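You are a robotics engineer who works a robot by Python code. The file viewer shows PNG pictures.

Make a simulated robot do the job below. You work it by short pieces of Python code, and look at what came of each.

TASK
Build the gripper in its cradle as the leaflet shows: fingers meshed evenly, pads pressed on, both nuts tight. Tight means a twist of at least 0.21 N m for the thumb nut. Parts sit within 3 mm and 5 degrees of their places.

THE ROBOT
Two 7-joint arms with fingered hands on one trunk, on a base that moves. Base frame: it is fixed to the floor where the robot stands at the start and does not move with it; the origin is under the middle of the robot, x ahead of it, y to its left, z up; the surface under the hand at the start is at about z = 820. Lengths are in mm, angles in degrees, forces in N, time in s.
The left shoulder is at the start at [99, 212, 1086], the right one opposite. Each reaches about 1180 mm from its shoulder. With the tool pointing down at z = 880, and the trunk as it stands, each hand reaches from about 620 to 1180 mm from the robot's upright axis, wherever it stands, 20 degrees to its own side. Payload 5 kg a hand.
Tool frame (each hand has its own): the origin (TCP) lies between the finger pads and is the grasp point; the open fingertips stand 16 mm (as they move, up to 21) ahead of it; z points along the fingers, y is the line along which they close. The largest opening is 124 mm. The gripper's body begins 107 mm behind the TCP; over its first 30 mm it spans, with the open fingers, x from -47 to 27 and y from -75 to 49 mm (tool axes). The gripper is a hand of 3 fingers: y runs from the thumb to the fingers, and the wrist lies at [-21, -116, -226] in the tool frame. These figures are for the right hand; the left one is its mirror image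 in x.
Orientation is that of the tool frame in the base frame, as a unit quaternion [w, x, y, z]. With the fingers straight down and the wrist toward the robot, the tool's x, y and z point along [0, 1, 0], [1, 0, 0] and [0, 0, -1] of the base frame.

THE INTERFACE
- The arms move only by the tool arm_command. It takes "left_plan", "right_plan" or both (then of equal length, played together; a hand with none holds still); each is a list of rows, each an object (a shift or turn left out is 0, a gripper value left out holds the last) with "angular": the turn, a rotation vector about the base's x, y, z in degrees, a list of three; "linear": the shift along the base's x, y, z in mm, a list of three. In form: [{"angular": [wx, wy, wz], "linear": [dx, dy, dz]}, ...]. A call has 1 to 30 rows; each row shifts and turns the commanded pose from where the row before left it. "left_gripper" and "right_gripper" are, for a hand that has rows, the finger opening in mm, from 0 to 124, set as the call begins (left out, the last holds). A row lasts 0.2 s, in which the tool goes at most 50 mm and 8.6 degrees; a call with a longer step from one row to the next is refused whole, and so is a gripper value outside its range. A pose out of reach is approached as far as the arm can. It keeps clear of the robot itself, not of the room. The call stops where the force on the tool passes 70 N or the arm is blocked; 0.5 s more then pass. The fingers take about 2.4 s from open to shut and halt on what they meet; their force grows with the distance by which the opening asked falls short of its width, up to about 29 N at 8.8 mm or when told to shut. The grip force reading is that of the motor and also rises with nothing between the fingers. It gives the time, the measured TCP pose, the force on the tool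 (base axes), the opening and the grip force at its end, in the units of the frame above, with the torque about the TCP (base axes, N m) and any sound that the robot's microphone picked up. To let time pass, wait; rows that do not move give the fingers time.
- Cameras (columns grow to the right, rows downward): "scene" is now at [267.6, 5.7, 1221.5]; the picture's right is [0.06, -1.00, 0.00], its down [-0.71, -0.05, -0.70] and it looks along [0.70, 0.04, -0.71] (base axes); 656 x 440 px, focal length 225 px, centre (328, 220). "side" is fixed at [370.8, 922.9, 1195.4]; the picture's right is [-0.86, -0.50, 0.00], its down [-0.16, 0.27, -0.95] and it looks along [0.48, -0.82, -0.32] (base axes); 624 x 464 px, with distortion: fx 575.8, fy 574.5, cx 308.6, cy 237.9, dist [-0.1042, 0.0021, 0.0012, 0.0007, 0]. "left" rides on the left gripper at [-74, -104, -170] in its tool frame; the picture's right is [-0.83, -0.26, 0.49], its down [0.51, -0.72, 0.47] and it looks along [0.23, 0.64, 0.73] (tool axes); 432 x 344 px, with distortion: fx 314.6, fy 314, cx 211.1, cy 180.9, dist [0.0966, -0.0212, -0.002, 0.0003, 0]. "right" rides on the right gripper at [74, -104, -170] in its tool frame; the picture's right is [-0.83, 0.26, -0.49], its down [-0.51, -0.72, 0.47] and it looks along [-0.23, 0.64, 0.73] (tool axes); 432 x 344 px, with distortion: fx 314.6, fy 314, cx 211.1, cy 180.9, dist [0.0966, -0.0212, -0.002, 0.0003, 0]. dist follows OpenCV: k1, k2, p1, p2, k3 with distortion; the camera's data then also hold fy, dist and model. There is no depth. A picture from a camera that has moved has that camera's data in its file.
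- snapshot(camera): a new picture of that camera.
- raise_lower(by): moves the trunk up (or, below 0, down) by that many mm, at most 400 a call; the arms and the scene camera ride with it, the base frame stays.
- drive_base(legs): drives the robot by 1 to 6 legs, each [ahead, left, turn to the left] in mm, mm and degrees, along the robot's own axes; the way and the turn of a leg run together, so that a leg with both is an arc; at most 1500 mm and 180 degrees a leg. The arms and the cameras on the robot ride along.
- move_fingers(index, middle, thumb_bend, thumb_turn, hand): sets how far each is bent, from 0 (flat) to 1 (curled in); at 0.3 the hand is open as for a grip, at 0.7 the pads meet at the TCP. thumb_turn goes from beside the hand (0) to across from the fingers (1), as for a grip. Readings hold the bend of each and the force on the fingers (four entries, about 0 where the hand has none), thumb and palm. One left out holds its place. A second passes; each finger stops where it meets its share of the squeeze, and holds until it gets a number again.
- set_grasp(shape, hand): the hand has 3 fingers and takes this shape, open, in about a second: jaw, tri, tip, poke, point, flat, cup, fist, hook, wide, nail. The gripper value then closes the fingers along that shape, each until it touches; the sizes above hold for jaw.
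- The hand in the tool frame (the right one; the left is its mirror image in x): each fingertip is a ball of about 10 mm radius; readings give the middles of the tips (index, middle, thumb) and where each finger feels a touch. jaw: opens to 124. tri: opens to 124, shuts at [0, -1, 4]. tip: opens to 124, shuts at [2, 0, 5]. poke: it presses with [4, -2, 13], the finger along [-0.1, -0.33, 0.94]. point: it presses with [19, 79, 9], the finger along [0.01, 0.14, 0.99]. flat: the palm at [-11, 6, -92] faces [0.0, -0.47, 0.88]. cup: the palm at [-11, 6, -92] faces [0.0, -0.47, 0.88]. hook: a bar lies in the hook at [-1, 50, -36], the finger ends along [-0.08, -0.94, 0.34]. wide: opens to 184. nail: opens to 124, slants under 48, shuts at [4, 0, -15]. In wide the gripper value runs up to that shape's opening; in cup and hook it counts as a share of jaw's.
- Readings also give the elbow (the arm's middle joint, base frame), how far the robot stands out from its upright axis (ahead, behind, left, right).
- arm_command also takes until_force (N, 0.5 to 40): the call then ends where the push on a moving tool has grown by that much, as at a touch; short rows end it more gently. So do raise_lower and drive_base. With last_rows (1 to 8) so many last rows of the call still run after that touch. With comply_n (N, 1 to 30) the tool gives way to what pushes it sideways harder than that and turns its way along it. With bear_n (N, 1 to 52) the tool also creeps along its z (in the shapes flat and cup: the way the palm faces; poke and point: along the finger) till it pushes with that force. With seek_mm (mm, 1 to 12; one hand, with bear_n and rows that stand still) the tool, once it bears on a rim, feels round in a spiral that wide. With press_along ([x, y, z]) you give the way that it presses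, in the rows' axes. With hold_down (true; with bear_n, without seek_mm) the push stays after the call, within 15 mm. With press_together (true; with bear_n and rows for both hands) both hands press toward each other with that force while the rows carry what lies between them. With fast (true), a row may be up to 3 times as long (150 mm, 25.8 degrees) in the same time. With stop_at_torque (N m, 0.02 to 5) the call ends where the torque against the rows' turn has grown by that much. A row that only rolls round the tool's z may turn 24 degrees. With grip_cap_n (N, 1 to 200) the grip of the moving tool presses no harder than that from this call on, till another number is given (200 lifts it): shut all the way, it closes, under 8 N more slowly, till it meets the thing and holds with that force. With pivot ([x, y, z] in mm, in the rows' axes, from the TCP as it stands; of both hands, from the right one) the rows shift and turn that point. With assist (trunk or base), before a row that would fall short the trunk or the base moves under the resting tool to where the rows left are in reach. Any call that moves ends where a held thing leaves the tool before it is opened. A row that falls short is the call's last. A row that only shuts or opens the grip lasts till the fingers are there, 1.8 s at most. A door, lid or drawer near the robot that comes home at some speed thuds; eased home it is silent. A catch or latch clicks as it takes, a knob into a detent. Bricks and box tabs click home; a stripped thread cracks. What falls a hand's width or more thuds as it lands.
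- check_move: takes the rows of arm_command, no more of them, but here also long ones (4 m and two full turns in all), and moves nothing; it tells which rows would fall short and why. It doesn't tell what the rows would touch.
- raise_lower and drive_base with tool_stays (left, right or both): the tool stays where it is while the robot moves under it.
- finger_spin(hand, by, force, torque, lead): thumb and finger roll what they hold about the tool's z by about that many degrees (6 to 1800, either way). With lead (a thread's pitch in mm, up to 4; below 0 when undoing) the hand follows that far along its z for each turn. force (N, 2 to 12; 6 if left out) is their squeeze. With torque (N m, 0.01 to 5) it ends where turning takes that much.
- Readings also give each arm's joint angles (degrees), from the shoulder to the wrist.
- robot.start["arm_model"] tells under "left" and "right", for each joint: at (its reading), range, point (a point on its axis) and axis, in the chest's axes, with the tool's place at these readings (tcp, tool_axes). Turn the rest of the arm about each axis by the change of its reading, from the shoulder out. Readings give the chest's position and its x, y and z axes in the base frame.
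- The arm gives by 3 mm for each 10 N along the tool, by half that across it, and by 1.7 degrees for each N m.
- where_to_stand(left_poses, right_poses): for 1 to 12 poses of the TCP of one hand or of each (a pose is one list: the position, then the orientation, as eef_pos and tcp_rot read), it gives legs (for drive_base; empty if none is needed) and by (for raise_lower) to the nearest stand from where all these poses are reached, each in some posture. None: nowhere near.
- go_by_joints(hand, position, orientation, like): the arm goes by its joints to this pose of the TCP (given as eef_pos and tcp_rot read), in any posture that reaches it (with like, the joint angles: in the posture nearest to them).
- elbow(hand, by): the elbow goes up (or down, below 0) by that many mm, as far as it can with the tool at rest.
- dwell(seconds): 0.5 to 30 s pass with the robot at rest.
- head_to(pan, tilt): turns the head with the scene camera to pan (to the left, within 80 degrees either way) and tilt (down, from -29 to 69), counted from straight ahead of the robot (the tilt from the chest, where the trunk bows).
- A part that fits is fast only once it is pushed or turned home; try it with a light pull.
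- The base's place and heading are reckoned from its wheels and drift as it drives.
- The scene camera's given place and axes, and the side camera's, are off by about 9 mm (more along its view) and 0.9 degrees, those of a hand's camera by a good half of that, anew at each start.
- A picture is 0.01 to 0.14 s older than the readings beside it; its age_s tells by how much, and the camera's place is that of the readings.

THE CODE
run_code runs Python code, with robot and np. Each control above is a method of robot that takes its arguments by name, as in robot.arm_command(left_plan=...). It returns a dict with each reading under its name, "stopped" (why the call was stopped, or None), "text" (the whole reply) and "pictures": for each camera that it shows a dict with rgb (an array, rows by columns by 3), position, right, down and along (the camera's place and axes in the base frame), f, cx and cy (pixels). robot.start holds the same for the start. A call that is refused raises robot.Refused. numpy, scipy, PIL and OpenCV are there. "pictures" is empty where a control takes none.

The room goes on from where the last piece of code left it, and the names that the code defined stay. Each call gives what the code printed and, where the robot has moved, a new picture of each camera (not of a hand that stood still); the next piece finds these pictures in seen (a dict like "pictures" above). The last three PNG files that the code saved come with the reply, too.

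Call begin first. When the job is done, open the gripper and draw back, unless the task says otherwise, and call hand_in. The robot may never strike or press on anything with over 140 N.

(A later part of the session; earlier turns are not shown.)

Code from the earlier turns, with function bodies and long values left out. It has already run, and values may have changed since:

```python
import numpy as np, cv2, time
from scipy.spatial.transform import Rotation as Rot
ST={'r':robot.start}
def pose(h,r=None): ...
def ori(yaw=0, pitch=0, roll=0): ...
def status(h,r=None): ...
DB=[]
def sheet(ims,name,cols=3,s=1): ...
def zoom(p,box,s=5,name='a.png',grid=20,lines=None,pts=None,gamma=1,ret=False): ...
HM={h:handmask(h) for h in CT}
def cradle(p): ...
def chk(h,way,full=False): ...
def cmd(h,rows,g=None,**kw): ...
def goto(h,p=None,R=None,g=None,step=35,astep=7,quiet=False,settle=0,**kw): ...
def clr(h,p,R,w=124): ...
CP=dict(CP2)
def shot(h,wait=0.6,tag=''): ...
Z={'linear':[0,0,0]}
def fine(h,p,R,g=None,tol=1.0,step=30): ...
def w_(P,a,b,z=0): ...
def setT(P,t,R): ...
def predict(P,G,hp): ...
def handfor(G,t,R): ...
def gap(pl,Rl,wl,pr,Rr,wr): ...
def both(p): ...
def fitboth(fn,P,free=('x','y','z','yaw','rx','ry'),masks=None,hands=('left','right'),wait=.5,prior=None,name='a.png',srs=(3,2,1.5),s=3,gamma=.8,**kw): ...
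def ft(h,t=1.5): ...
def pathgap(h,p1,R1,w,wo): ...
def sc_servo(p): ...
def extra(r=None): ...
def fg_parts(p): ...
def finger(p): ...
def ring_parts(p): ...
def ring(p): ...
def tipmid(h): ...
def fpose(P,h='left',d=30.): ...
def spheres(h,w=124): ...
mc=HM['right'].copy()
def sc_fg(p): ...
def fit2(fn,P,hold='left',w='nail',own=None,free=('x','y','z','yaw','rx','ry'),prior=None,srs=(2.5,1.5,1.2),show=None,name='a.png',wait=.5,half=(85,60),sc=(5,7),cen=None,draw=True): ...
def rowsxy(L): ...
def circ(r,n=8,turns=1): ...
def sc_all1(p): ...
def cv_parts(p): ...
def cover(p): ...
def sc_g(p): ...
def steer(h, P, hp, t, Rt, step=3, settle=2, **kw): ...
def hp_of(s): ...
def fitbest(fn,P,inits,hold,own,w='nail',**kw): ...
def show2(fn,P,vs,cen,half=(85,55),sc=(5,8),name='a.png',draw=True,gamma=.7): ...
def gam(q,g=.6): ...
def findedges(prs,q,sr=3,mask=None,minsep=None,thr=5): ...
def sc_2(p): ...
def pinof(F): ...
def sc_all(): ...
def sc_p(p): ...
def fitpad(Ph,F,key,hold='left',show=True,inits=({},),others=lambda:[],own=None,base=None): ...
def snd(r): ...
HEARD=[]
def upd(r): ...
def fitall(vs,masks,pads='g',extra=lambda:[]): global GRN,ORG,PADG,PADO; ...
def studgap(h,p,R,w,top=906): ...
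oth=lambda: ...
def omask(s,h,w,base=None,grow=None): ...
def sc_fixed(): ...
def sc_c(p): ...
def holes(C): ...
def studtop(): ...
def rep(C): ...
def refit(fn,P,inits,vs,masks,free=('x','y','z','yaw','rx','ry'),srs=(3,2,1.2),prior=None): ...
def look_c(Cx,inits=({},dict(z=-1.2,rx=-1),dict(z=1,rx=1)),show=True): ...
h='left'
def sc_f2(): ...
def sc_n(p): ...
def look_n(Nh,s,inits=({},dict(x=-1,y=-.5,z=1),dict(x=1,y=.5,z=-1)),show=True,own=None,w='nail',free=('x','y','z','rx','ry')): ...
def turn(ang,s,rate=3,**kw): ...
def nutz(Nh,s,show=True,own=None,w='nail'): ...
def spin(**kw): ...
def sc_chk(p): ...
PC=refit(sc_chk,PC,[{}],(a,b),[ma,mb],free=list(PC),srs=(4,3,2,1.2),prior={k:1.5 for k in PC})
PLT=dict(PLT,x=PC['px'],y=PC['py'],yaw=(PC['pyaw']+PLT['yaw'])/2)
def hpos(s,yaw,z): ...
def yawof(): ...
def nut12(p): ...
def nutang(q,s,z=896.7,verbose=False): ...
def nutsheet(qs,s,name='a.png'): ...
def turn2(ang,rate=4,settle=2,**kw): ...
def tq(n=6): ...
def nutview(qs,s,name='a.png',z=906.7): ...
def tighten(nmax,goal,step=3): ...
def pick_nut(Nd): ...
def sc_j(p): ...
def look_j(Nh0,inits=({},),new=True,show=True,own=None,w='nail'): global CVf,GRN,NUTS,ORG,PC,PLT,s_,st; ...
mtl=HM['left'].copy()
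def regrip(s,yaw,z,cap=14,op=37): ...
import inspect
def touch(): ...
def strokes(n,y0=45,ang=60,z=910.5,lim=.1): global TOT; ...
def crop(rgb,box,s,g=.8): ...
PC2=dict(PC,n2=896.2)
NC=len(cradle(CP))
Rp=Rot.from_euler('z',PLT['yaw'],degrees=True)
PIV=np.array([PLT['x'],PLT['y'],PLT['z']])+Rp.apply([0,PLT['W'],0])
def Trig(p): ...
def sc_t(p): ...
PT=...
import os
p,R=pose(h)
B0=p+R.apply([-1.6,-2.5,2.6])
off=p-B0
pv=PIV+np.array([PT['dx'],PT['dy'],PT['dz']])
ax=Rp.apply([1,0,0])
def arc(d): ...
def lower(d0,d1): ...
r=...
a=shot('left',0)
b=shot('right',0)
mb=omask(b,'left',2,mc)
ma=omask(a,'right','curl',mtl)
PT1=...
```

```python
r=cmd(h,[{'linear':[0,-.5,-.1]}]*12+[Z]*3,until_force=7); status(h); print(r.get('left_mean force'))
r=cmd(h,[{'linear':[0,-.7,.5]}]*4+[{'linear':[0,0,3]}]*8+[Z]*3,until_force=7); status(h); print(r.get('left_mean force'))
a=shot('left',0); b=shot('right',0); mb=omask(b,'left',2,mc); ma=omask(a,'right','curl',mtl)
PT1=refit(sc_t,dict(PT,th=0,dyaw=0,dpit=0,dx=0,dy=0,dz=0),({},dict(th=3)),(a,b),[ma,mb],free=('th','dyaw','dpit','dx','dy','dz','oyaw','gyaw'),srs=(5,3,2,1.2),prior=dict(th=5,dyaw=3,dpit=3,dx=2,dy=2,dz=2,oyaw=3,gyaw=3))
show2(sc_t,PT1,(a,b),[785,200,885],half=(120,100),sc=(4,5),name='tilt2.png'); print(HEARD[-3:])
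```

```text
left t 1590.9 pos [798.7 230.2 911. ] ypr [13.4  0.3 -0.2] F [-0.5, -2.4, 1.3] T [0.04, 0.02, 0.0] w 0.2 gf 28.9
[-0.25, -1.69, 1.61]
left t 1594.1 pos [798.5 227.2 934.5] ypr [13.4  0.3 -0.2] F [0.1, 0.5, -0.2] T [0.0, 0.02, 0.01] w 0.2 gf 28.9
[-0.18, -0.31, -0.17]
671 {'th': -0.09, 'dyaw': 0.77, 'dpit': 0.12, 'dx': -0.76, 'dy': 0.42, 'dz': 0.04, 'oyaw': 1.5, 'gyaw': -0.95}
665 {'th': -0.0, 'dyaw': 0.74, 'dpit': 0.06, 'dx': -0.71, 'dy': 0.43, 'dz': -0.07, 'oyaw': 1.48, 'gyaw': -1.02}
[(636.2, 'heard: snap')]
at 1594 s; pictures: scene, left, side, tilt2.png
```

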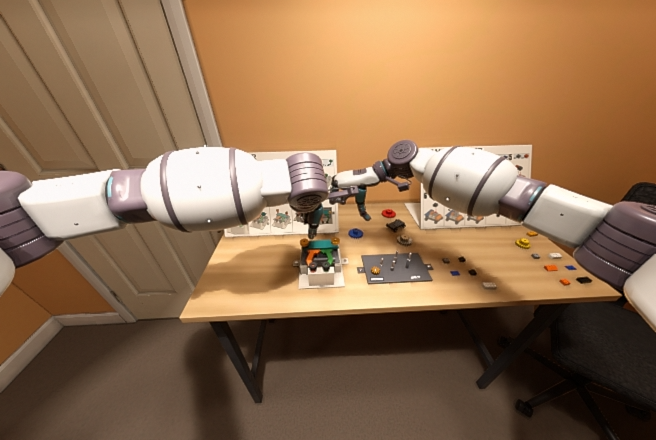

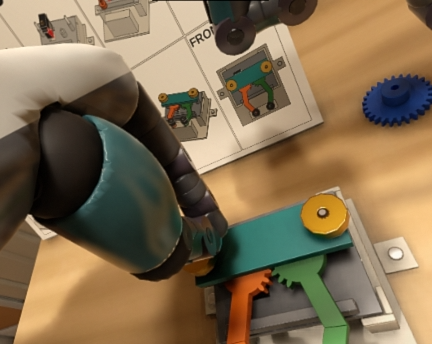

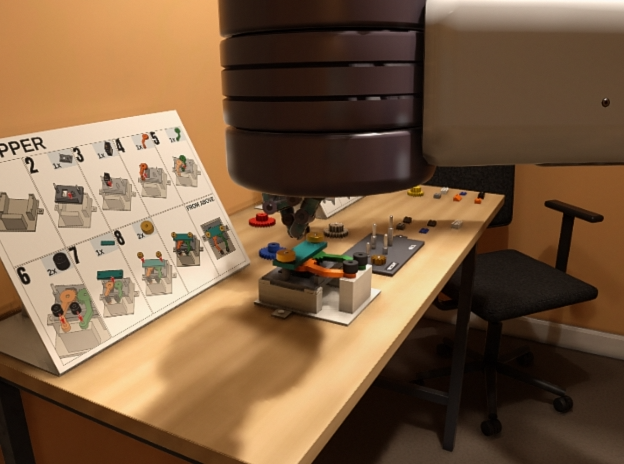

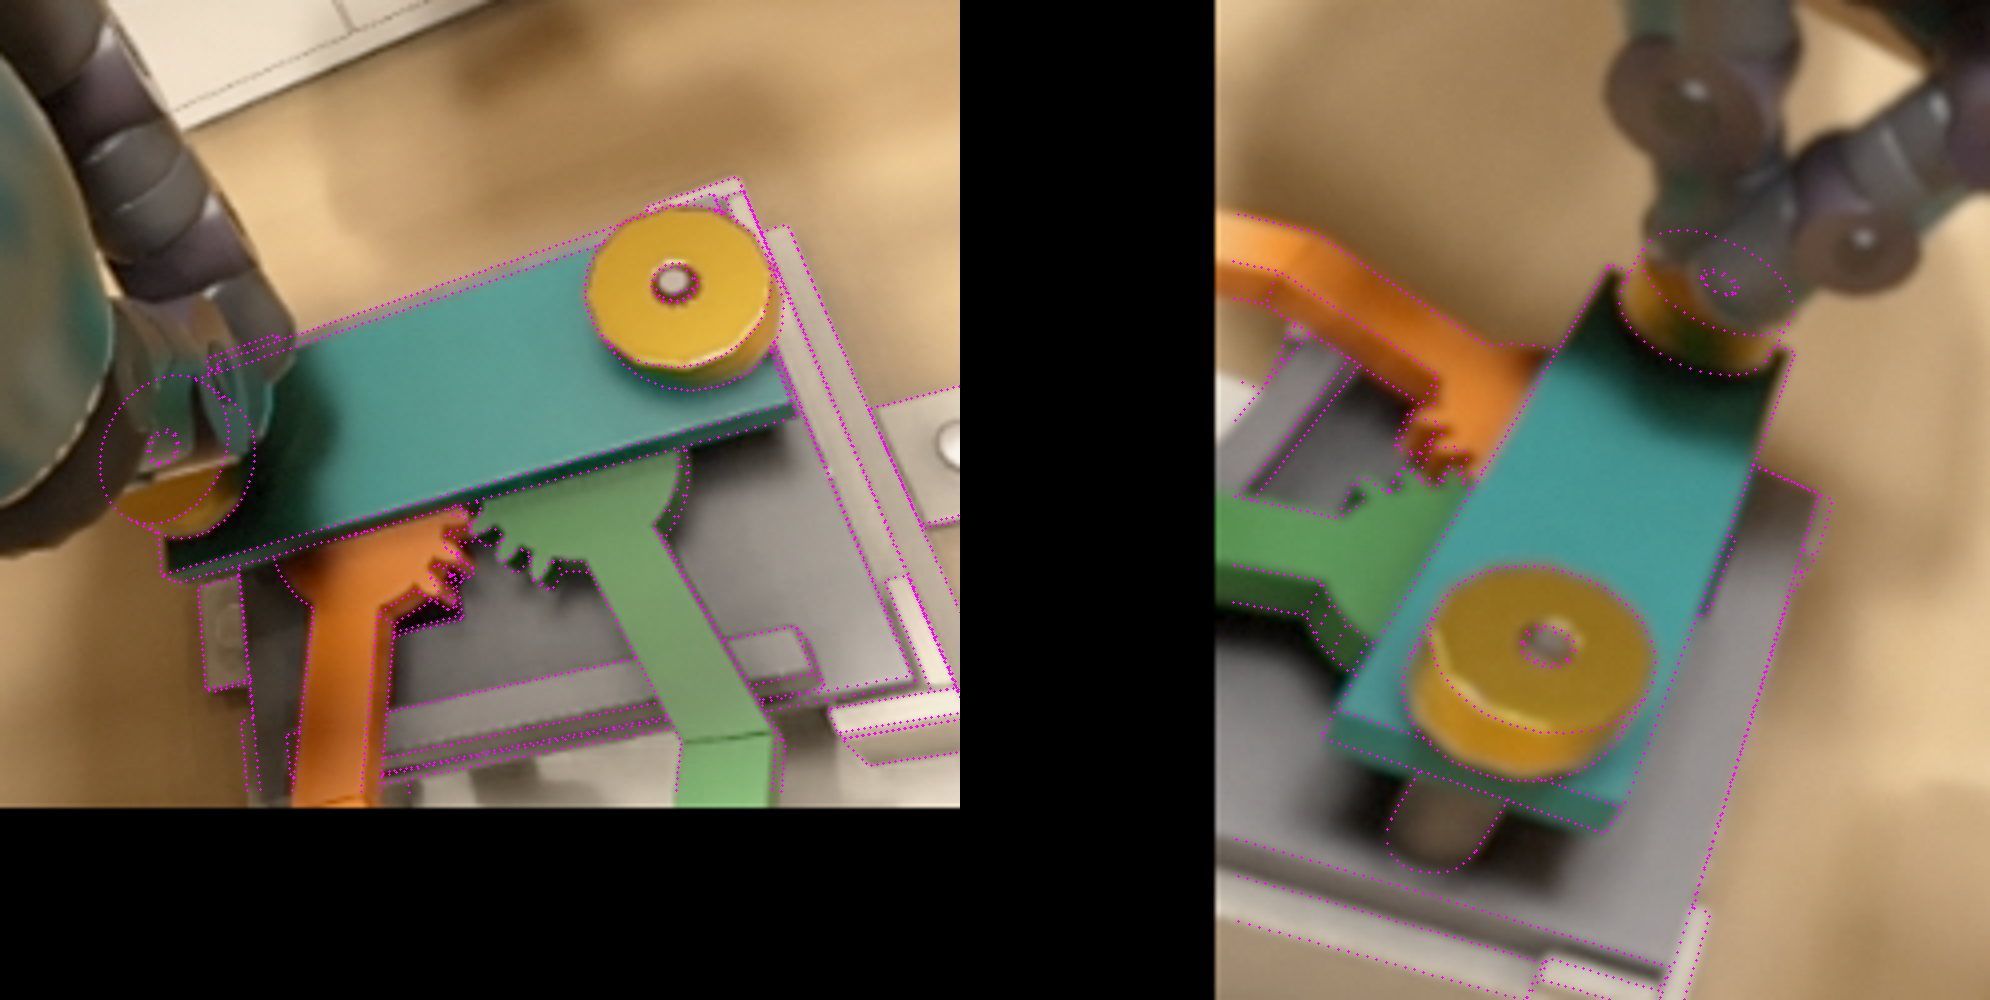

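```python
Rt,tt=Trig(PT1)
sL=Rt.apply(w_(PLT,PLT['sa'],PLT['sb'],PLT['sz']))+tt; sR=Rt.apply(w_(PLT,PLT['sa'],-PLT['sb'],PLT['sz']))+tt; print(sL,sR)
for yw,pt in ((85,22),(85,30),(70,22),(70,30),(100,25),(60,30)):
    Rr=ori(yw,pt); pr=np.array([sR[0],sR[1],906.2])-Rr.apply([4,-2,13])
    print(yw,pt,pr.round(1),Rr.apply([-.1,-.33,.94]).round(2),[round(gap(*hpos(sL,y,908.7),37,pr,Rr,30)) for y in (28,15,0,-15)])
```

```text
[796.99 252.18 906.09] [801.59 158.54 905.95]
85 22 [805.3 155.2 919. ] [ 0.1   0.04 -1.  ] [33, 40, 33, 21]
85 30 [805.2 153.4 918.5] [ 0.12  0.17 -0.98] [37, 48, 41, 29]
70 22 [804.3 154.3 919. ] [ 0.11  0.01 -1.  ] [23, 41, 38, 26]
70 30 [803.7 152.7 918.5] [ 0.16  0.14 -0.98] [32, 49, 46, 34]
100 25 [806.2 155.6 918.8] [ 0.08  0.11 -0.99] [33, 42, 33, 21]
60 30 [802.7 152.4 918.5] [ 0.18  0.11 -0.98] [29, 47, 45, 34]
at 1594 s; pictures: none, as the robot has not moved
```

```python
goto('left',np.array([795,270,945.]),ori(10),settle=2); cmd('left',[Z]*4,g=37,grip_cap_n=10)
Rr=ori(85,30); pr=np.array([sR[0],sR[1],906.2])-Rr.apply([4,-2,13])
w1=np.array([840,105,975.])
print(clr('right',w1,Rr),pathgap('right',w1,Rr,184,37),gap(*pose('left'),37,w1,Rr,124))
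chk('right',[(w1,Rr),(pr+[0,0,25],Rr),(pr,Rr)])
goto('right',w1,Rr,step=15,astep=3,settle=2)
r=upd(robot.set_grasp(shape='poke',hand='right')); print(r['right_fingertips'],r['right_bend']); status('right')
```

```text
left t 1595.4 pos [793.5 270.5 946.6] ypr [10.07 -0.18 -0.15] F [0.1, -0.4, 0.3] T [-0.03, 0.02, 0.01] w 0.2 gf 29.0
{'leaf': 148, 'leaf2': 186, 'wall': 258, 'zmin': 926} 20.436809658421815 71.300081079764
right every row is in reach
right t 1598.9 pos [841.9 103.6 975.8] ypr [84.98 29.82  0.15] F [-0.3, 0.8, 0.2] T [-0.01, 0.02, -0.01] w 95.0 gf 0.0
[[3.8, 6.6, 6.1], [-13.2, -4.0, -51.3], [13.6, -1.0, -45.5]] [0.68, 0.9, 1.0, 0.93]
right t 1600.5 pos [841.7 102.9 976.3] ypr [84.98 29.82  0.15] F [1.0, 0.4, -0.4] T [0.01, 0.01, 0.0] w 0.0 gf 0.0
at 1600 s; pictures: scene, right, left, side
```

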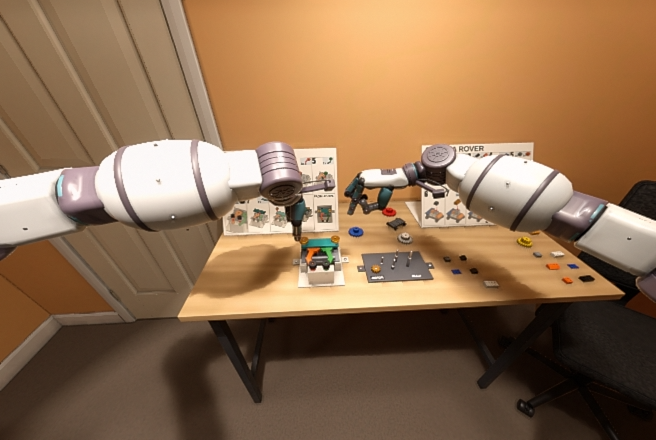

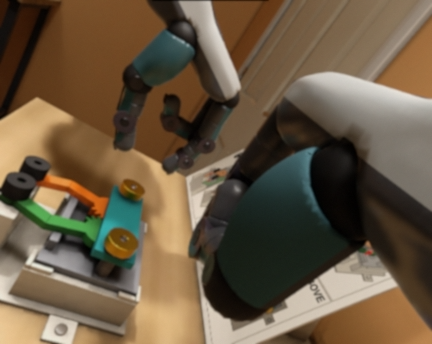

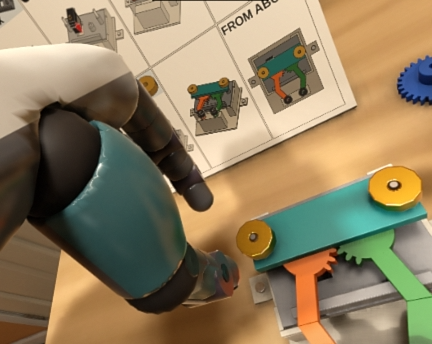

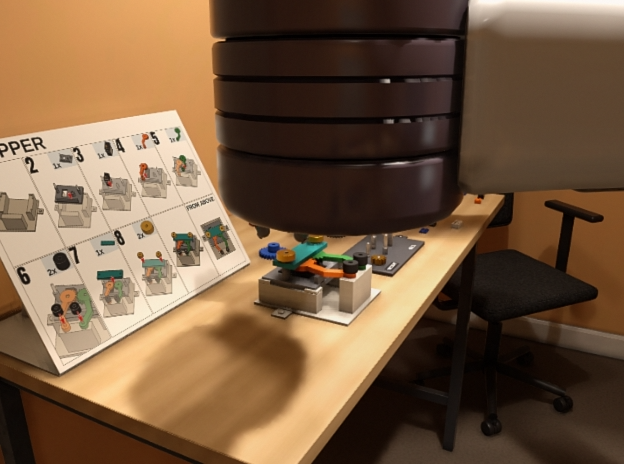

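```python
a=shot('left',.5); b=shot('right',0); mb=omask(b,'left',37,HM['right']); ma=omask(a,'right',30,mtl)
PT2=refit(sc_t,PT1,({},),(a,b),[ma,mb],free=('th','dyaw','dpit','dx','dy','dz','oyaw','gyaw','n2'),srs=(3,2,1.2),prior=dict(th=2,dyaw=1,dpit=2,dx=1,dy=1,dz=1,oyaw=3,gyaw=3,n2=2))
old=[q for q in DB if q['h']=='left' and 1545<q['r']['t']<1553]
nutview([old[-1],a],sL,'nut.png')
pr=np.array([sR[0],sR[1],906.2])-Rr.apply([4,2,14]); print(pr)
goto('right',pr+[0,0,30],Rr,step=15,settle=0); fine('right',pr+[0,0,8],Rr,step=6)
a2=shot('left',.5); zoom(a2,(300,110,432,260),7,'poke.png',grid=0,gamma=.7); print(ST['r']['right_fingertips'])
```

```text
758 {'th': -0.05, 'dyaw': 0.96, 'dpit': 0.05, 'dx': -0.73, 'dy': 0.63, 'dz': -0.19, 'oyaw': 0.87, 'gyaw': -1.39, 'n2': 896.68}
[804.81 149.49 917.32]
right t 1602.4 pos [802.8 151.5 946.6] ypr [85.1  30.31 -0.34] F [0.6, -0.1, -0.2] T [-0.03, 0.0, 0.01] w 0.0 gf 0.1
right t 1605.5 pos [804.1 149.4 925. ] ypr [85.07 29.93  0.25] F [1.0, -0.7, -1.3] T [0.01, -0.01, -0.03] w 0.0 gf 0.2
[[3.2, 1.8, 4.4], [-13.7, -4.5, -56.0], [8.8, -3.7, -49.8]]
at 1606 s; pictures: scene, right, side, nut.png, poke.png
```

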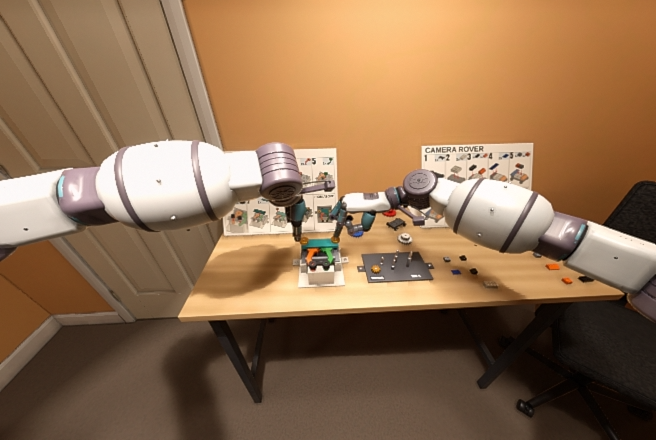

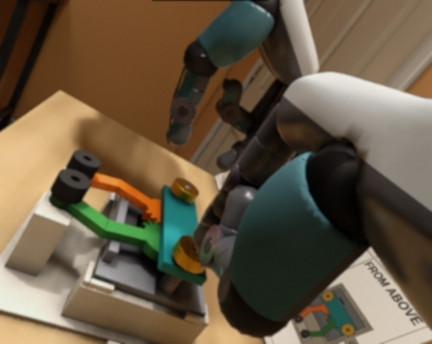

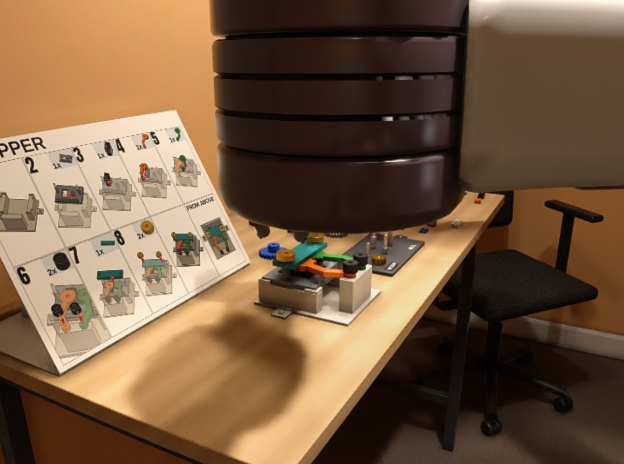

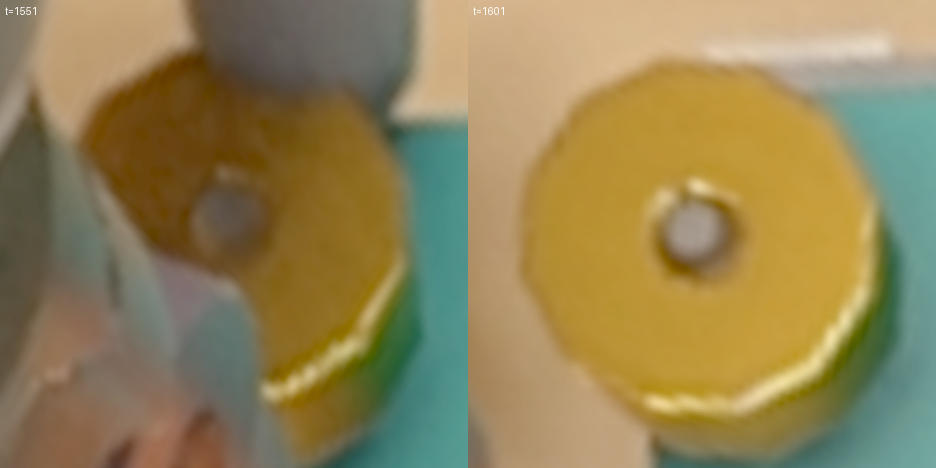

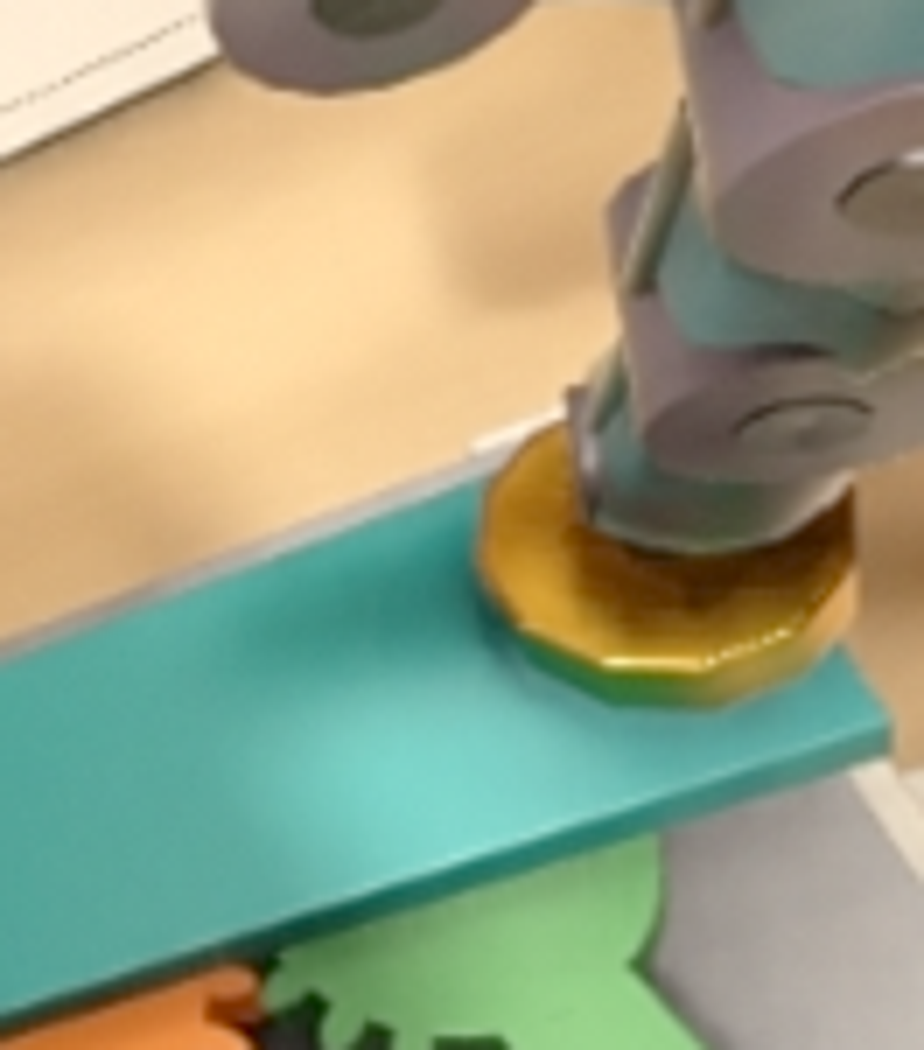

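```python
pr=np.array([sR[0],sR[1],906.2])-Rr.apply([4,-1,13])
goto('right',pr+[0,0,6],Rr,settle=2)
r=cmd('right',[{'linear':[0,0,-.6]}]*18+[Z]*3,until_force=6); status('right')
r=upd(robot.dwell(seconds=1)); print(r['right_mean force'],r['right_finger forces'],[l for l in r['text'].split('\n') if 'right_touch' in l])
a2=shot('left',0); zoom(a2,(300,110,432,260),7,'poke.png',grid=0,gamma=.7)
```

```text
right t 1606.7 pos [805.4 153.7 924.3] ypr [85.07 29.93  0.25] F [0.5, -0.5, -0.1] T [0.0, 0.0, 0.0] w 0.0 gf 0.0
STOPPED: stopped in row 18 (right hand): the force on the tool changed by as much as was asked; the commanded pose now lies on the row's line, as far along as the tool got
right t 1610.8 pos [806.3 153.2 918.6] ypr [85.07 29.93  0.25] F [0.5, 0.0, 1.9] T [-0.03, -0.03, 0.03] w 0.0 gf 0.1
[-0.14, -0.04, 2.49] [2.6, 0.1, 0.1, 0.0, 0.1, 0.0] ['right_touch: [[4.0, -2.8, 10.8], -, -]']
at 1612 s; pictures: scene, right, side, poke.png
```

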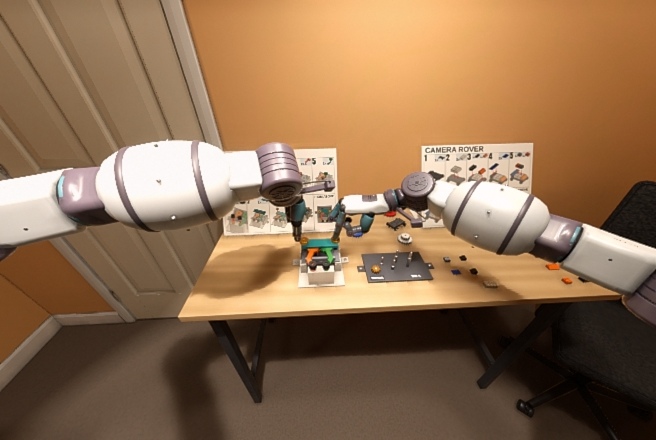

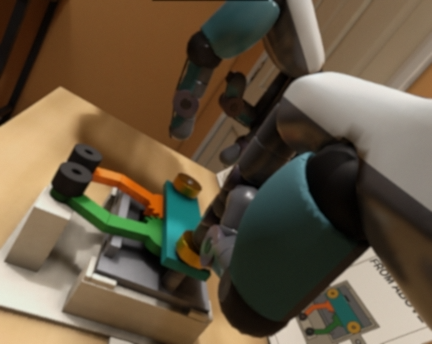

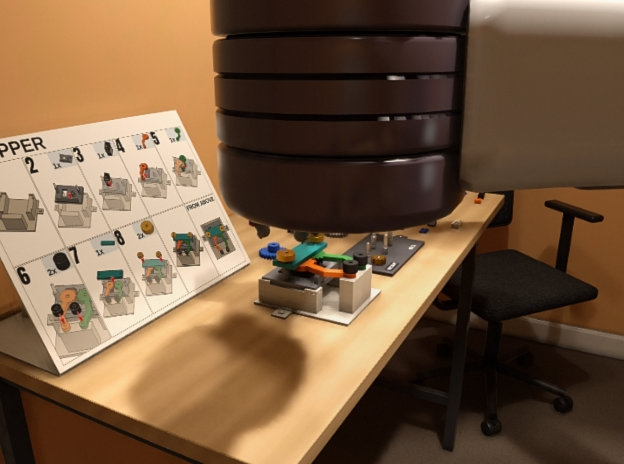

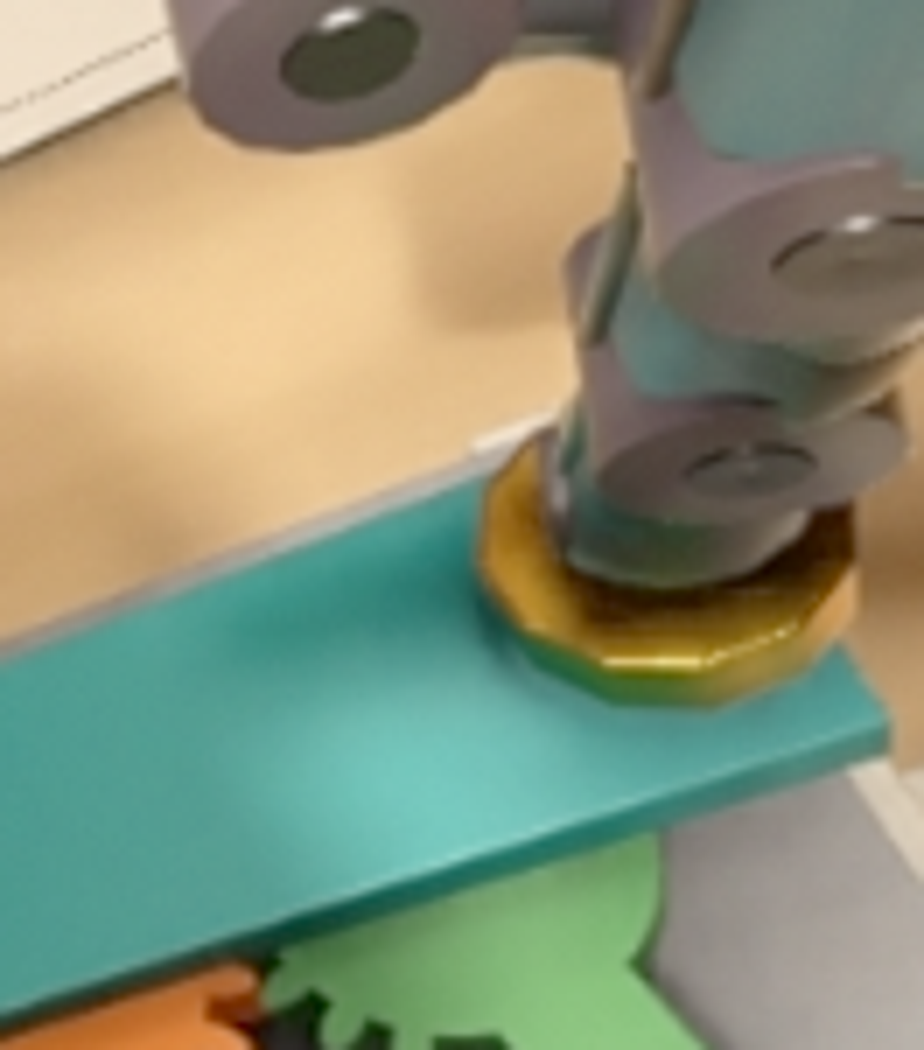

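```python
r=cmd('right',[{'linear':[0,0,-.5]}]*3+[Z]*4); print(r['right_mean force'])
Rt,tt=Trig(PT2); s_=Rt.apply(w_(PLT,PLT['sa'],PLT['sb'],PLT['sz']))+tt; print(s_)
h='left'
p1,R1=hpos(s_,32,930); print(pathgap('left',p1,R1,37,30),gap(*hpos(s_,32,908.5),37,*pose('right'),30))
goto(h,p1,R1,step=12,astep=5,settle=1); fine(h,*hpos(s_,32,908.5),step=5)
for cap in (8,14,20):
    r=cmd(h,[Z]*5,g=0,grip_cap_n=cap); status(h); print(touch(),r['left_mean force'],r['right_mean force'] if 'right_mean force' in r else r['right_force'])
    if abs(r['left_mean force'][1])>4 or r['left_mean force'][2]>3: break
nutview([shot(h,0)],s_,'nut.png')
```

```text
[-0.05, -0.02, 3.99]
[796.99 252.44 905.87]
36.196269441262714 32.79651808347916
left t 1615.0 pos [797.7 253.2 929.6] ypr [31.85  0.1   0.06] F [0.4, 0.6, -1.1] T [0.05, -0.03, -0.01] w 36.4 gf 0.1
left t 1618.2 pos [796.1 253.6 907.3] ypr [31.85  0.04  0.16] F [0.6, 0.8, -0.5] T [-0.02, 0.03, -0.01] w 36.4 gf 0.0
left t 1620.4 pos [796.3 254.1 907.2] ypr [31.95  0.04  0.16] F [0.9, 1.4, 1.0] T [0.02, -0.02, 0.03] w 22.4 gf 7.8
['[[-2.8, 13.1, 5.0], -, [0.1, -12.7, 3.5]]'] [0.5, 0.65, -0.01] [0.3, 0.07, 4.45]
left t 1621.5 pos [796.4 254.  907.1] ypr [31.95  0.04  0.16] F [0.8, 0.6, 0.7] T [0.0, -0.02, 0.04] w 22.2 gf 13.9
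['[[-1.6, 12.9, 5.0], -, [-0.5, -12.8, 2.6]]'] [0.93, 0.95, 0.21] [-0.11, -0.34, 4.53]
left t 1622.6 pos [796.4 254.1 907. ] ypr [31.95  0.04  0.16] F [1.5, 0.8, 0.4] T [0.02, 0.0, 0.06] w 22.2 gf 19.4
['[[-2.2, 12.8, 4.9], -, [0.0, -12.1, 2.6]]'] [0.82, 1.56, -0.01] [0.3, -0.14, 4.24]
at 1623 s; pictures: scene, left, side, nut.png
```

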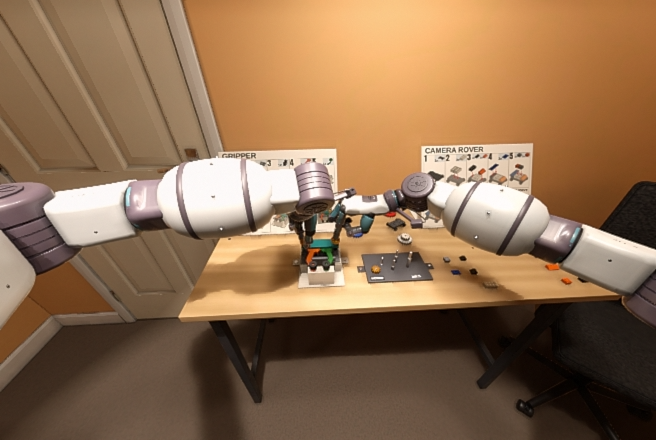

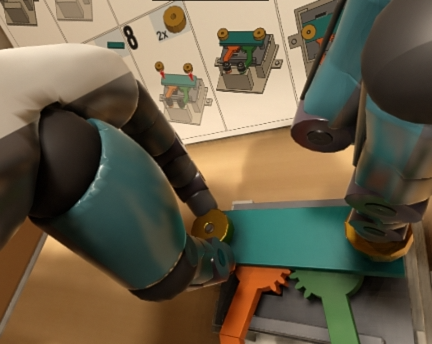

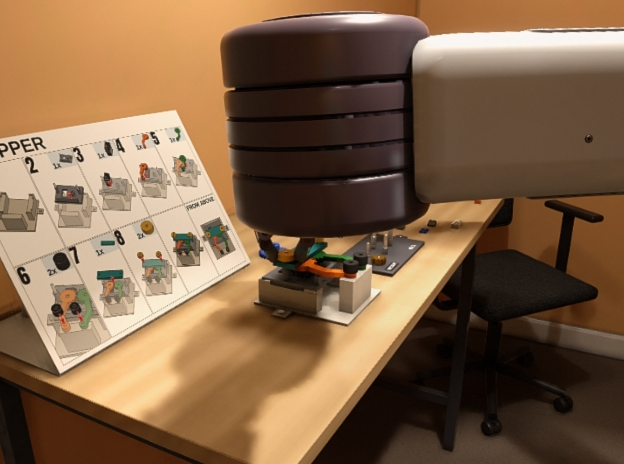

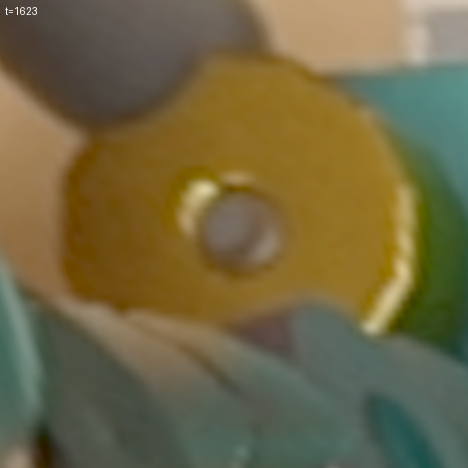

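```python
r=cmd('right',[{'linear':[0,0,-.5]}]*4+[Z]*4); print(r['right_mean force'])
def okgrip():
    r=ST['r']; f=r['left_finger forces']; return f[0]>15 and f[4]>15 and r['left_width']>14 and abs(r['left_force'][2])<5
for cap in (25,200):
    r=cmd(h,[Z]*5,g=0,grip_cap_n=cap); status(h); print(touch(),r['left_mean force'],r['right_force'])
    assert okgrip()
imgs=[shot(h,0)]; print(tq(3))
for k in range(13):
    lg=tighten(1,9)
    if not okgrip() or ST['r']['stopped'] or lg[0]>.29: break
print('held',tq(8),ST['r']['right_mean force'])
nutview(imgs[-8:],s_,'nut.png')
```

```text
[-0.43, -0.06, 7.83]
left t 1625.9 pos [795.9 254.  907.2] ypr [31.85  0.36  0.07] F [-0.3, 0.8, 1.0] T [0.03, -0.07, 0.09] w 20.5 gf 24.8
['[[-3.1, 14.3, 5.4], -, [-0.8, -12.2, 3.1]]'] [0.25, 1.23, -0.09] [-1.3, -0.2, 8.5]
left t 1627.0 pos [796.3 253.2 907.1] ypr [31.75  0.14  0.21] F [2.0, -1.3, 0.7] T [0.0, 0.0, -0.07] w 19.4 gf 28.7
['[[-2.5, 13.5, 5.3], -, [1.4, -12.3, 2.3]]'] [0.11, 0.82, -0.03] [-0.8, -0.5, 7.4]
(-0.001, array([ 0.5, -0.8,  0. ]))
29.2 0.03 (0.042, array([-1.3,  2. ,  0. ])) 19.1 29.3 [25.5, 25.6] ['[[-4.2, 14.3, 4.7], -, [-2.4, -11.4, 2.9]]']
26.4 0.09 (0.095, array([-3.1,  3.9, -0. ])) 19.0 29.3 [25.4, 25.9] ['[[-5.4, 14.6, 5.0], -, [-2.1, -12.3, 3.2]]']
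23.2 0.11 (0.082, array([-2.4,  3.9, -0. ])) 19.0 28.7 [25.6, 26.1] ['[[-3.0, 12.7, 5.0], -, [-2.2, -13.2, 2.7]]']
20.5 0.12 (0.184, array([-1.9,  2.8, -0.1])) 19.1 28.9 [27.6, 27.9] ['[[-4.7, 14.1, 5.0], -, [-1.4, -12.7, 2.8]]']
17.7 0.31 (0.297, array([-2.7,  2.9, -0.3])) 19.1 28.6 [27.7, 28.9] ['[[-4.3, 13.9, 4.7], -, [-1.6, -13.1, 2.9]]']
held (0.308, array([-2.4,  2.3, -0.1])) [-0.53, -1.39, 6.77]
at 1647 s; pictures: scene, left, side, nut.png
```

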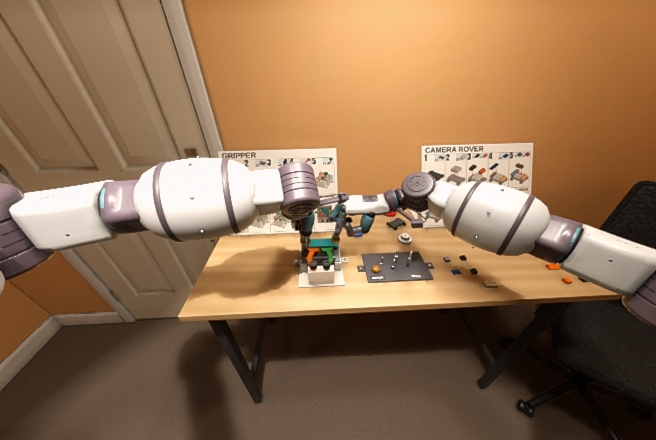

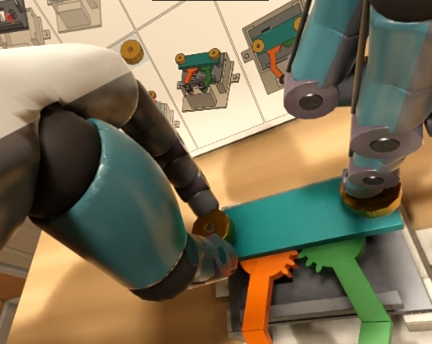

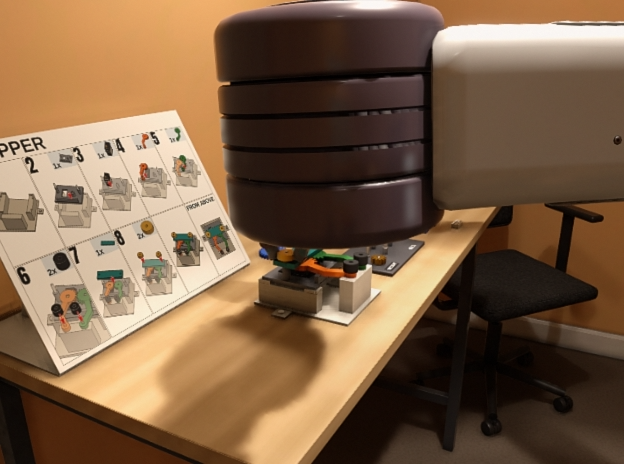

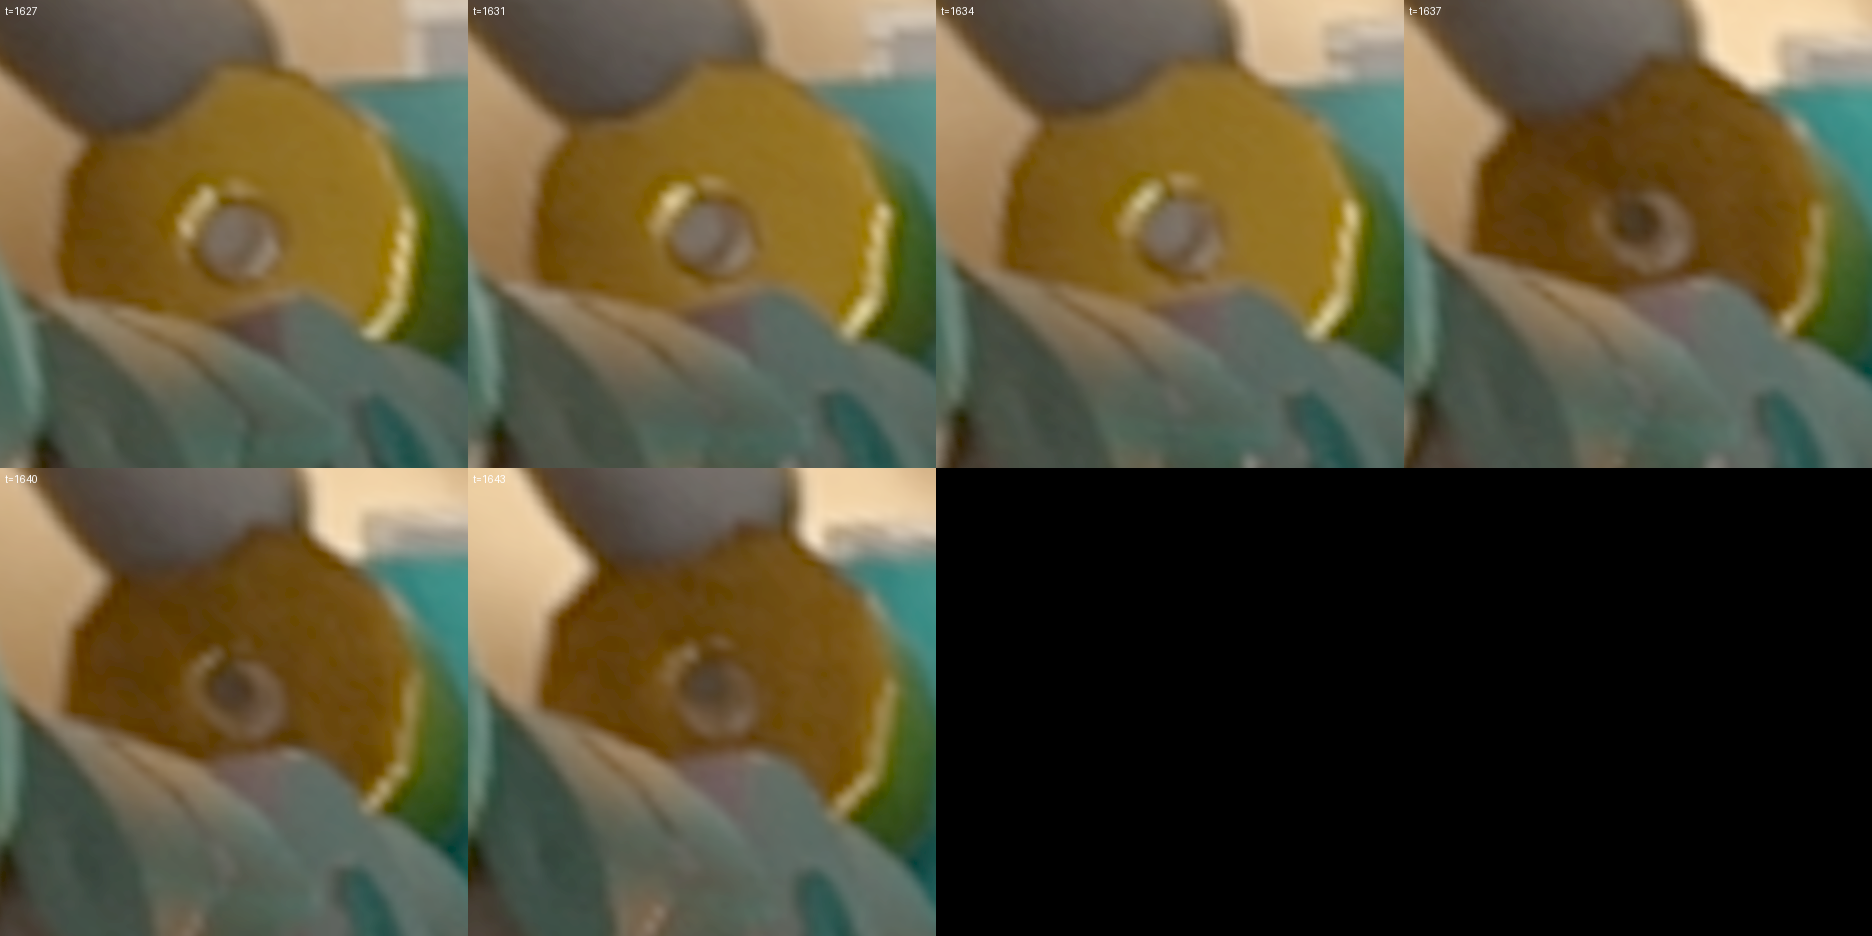

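```python
for k in range(3):
    lg=tighten(1,9,step=2.5)
    if not okgrip() or ST['r']['stopped'] or lg[0]>.335: break
print('held',tq(8),ST['r']['right_mean force'],HEARD[-2:])
nutview([imgs[0]]+imgs[-3:],s_,'nut.png')
```

```text
15.0 0.3 (0.301, array([-1.5,  2.2, -0.1])) 19.1 29.1 [28.4, 28.7] ['[[-3.6, 14.0, 4.3], -, [-0.4, -13.3, 3.2]]']
12.7 0.33 (0.3, array([-2.7,  2.6, -0. ])) 19.1 28.9 [27.6, 28.9] ['[[-4.5, 13.5, 4.9], -, [-1.2, -13.0, 3.6]]']
10.1 0.36 (0.341, array([ 0.7,  3.5, -0.1])) 19.1 29.2 [29.4, 27.7] ['[[-3.5, 13.9, 5.0], -, [-0.4, -12.9, 2.5]]']
held (0.336, array([0.6, 3.5, 0.1])) [-0.66, -0.73, 6.69] [(636.2, 'heard: snap')]
at 1660 s; pictures: scene, left, side, nut.png
```

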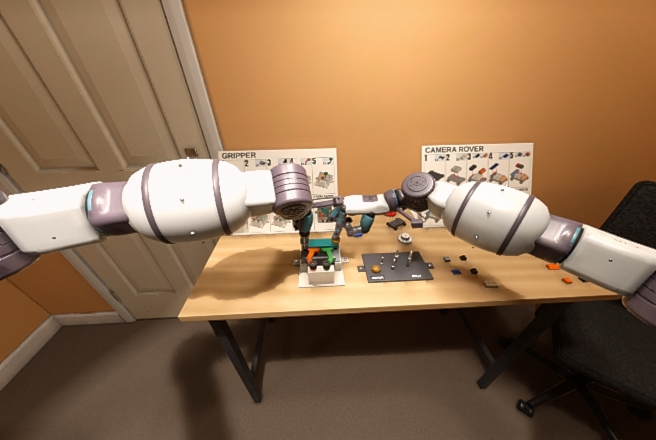

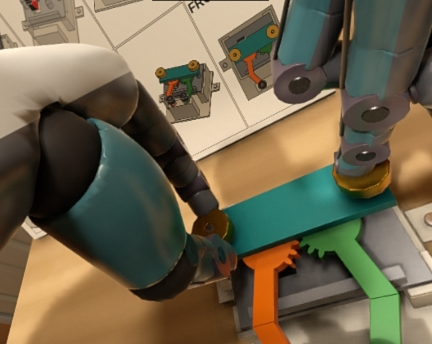

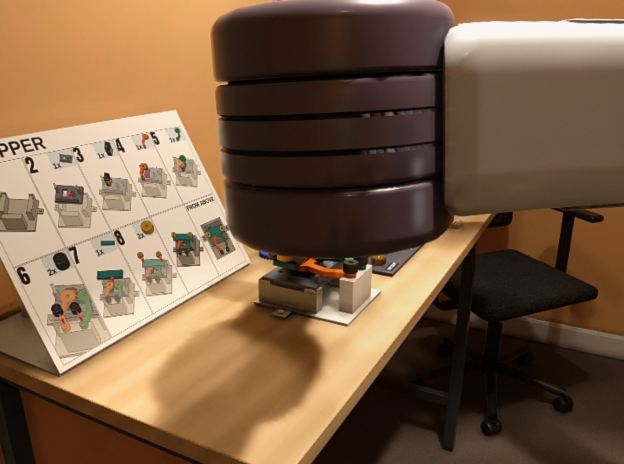

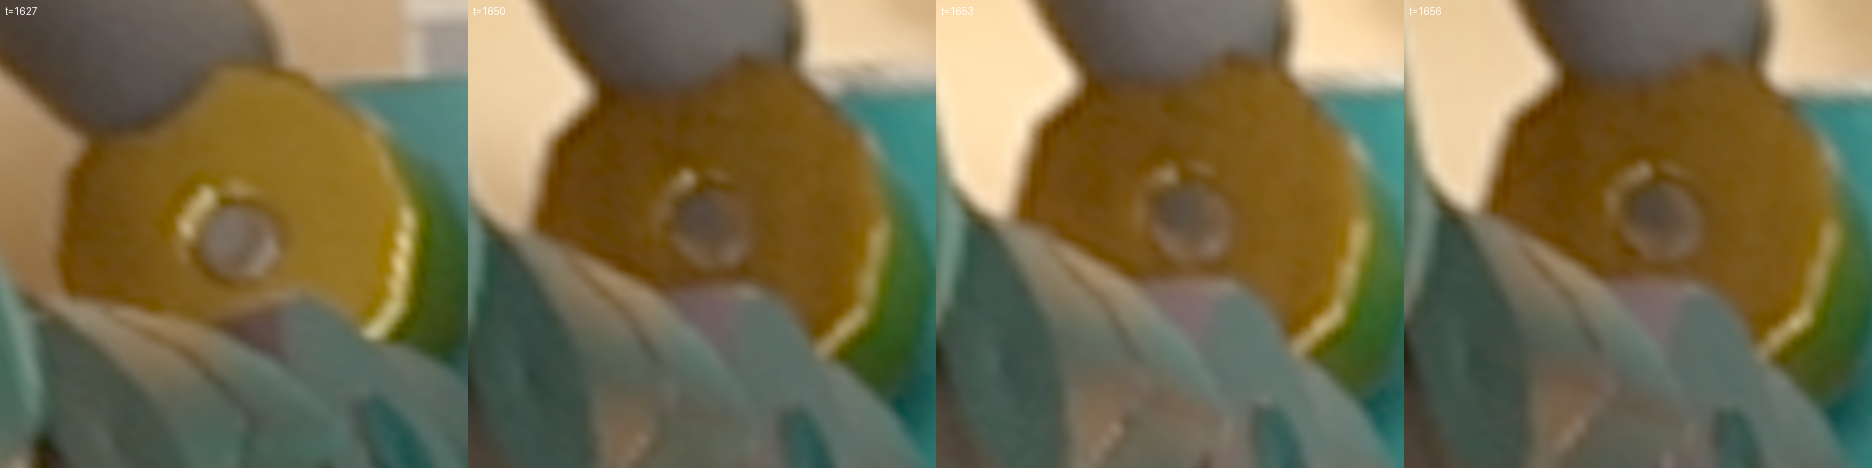

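```python
cmd(h,[Z]*3,g=0,grip_cap_n=10); cmd(h,[Z]*4,g=39); status(h); print(touch())
r=cmd(h,[{'linear':[0,0,4]}]*8+[Z]*2,until_force=5); status(h)
r=cmd('right',[{'linear':[0,0,1]}]*4+[{'linear':[0,0,5]}]*6+[Z]*2); status('right')
goto('left',np.array([790,285,950.]),ori(10),step=15,settle=1)
goto('right',np.array([840,105,975.]),Rr,step=15,settle=2)
a=shot('left',.5); b=shot('right',0); mb=omask(b,'left',37,HM['right']); ma=omask(a,'right',30,mtl)
PT3=refit(sc_t,PT2,({},),(a,b),[ma,mb],free=('th','dyaw','dpit','dx','dy','dz','oyaw','gyaw','n1','n2'),srs=(3,2,1.2),prior=dict(th=2,dyaw=1,dpit=2,dx=1,dy=1,dz=1,oyaw=3,gyaw=3,n1=2,n2=2))
show2(sc_t,PT3,(a,b),[770,200,885],half=(110,100),sc=(4,5),name='all.png')
```

```text
left t 1663.2 pos [796.4 254.2 907.9] ypr [ 9.66  0.16 -0.01] F [-0.3, -0.2, 0.0] T [0.02, -0.02, -0.04] w 39.2 gf 0.0
[]
left t 1665.4 pos [796.9 254.  941.2] ypr [ 9.66  0.16 -0.01] F [-0.2, -0.2, -0.6] T [-0.01, -0.01, 0.01] w 39.2 gf 0.0
right t 1667.9 pos [806.4 151.4 947.5] ypr [85.07 29.93  0.25] F [-0.3, -0.6, 0.0] T [0.01, 0.01, -0.01] w 0.0 gf 0.1
left t 1669.2 pos [790.7 284.  951.1] ypr [ 9.73 -0.25 -0.06] F [-0.5, -0.1, -0.6] T [-0.02, -0.03, 0.01] w 39.2 gf 0.1
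right t 1670.7 pos [840.1 107.7 978.1] ypr [85.33 29.84 -0.3 ] F [-0.4, -0.6, 0.1] T [-0.02, -0.04, 0.01] w 0.0 gf 0.1
732 {'th': -0.35, 'dyaw': 0.77, 'dpit': 0.08, 'dx': -0.73, 'dy': 0.01, 'dz': 0.22, 'oyaw': 2.1, 'gyaw': -1.44, 'n1': 896.13, 'n2': 895.76}
at 1671 s; pictures: scene, right, left, side, all.png
```

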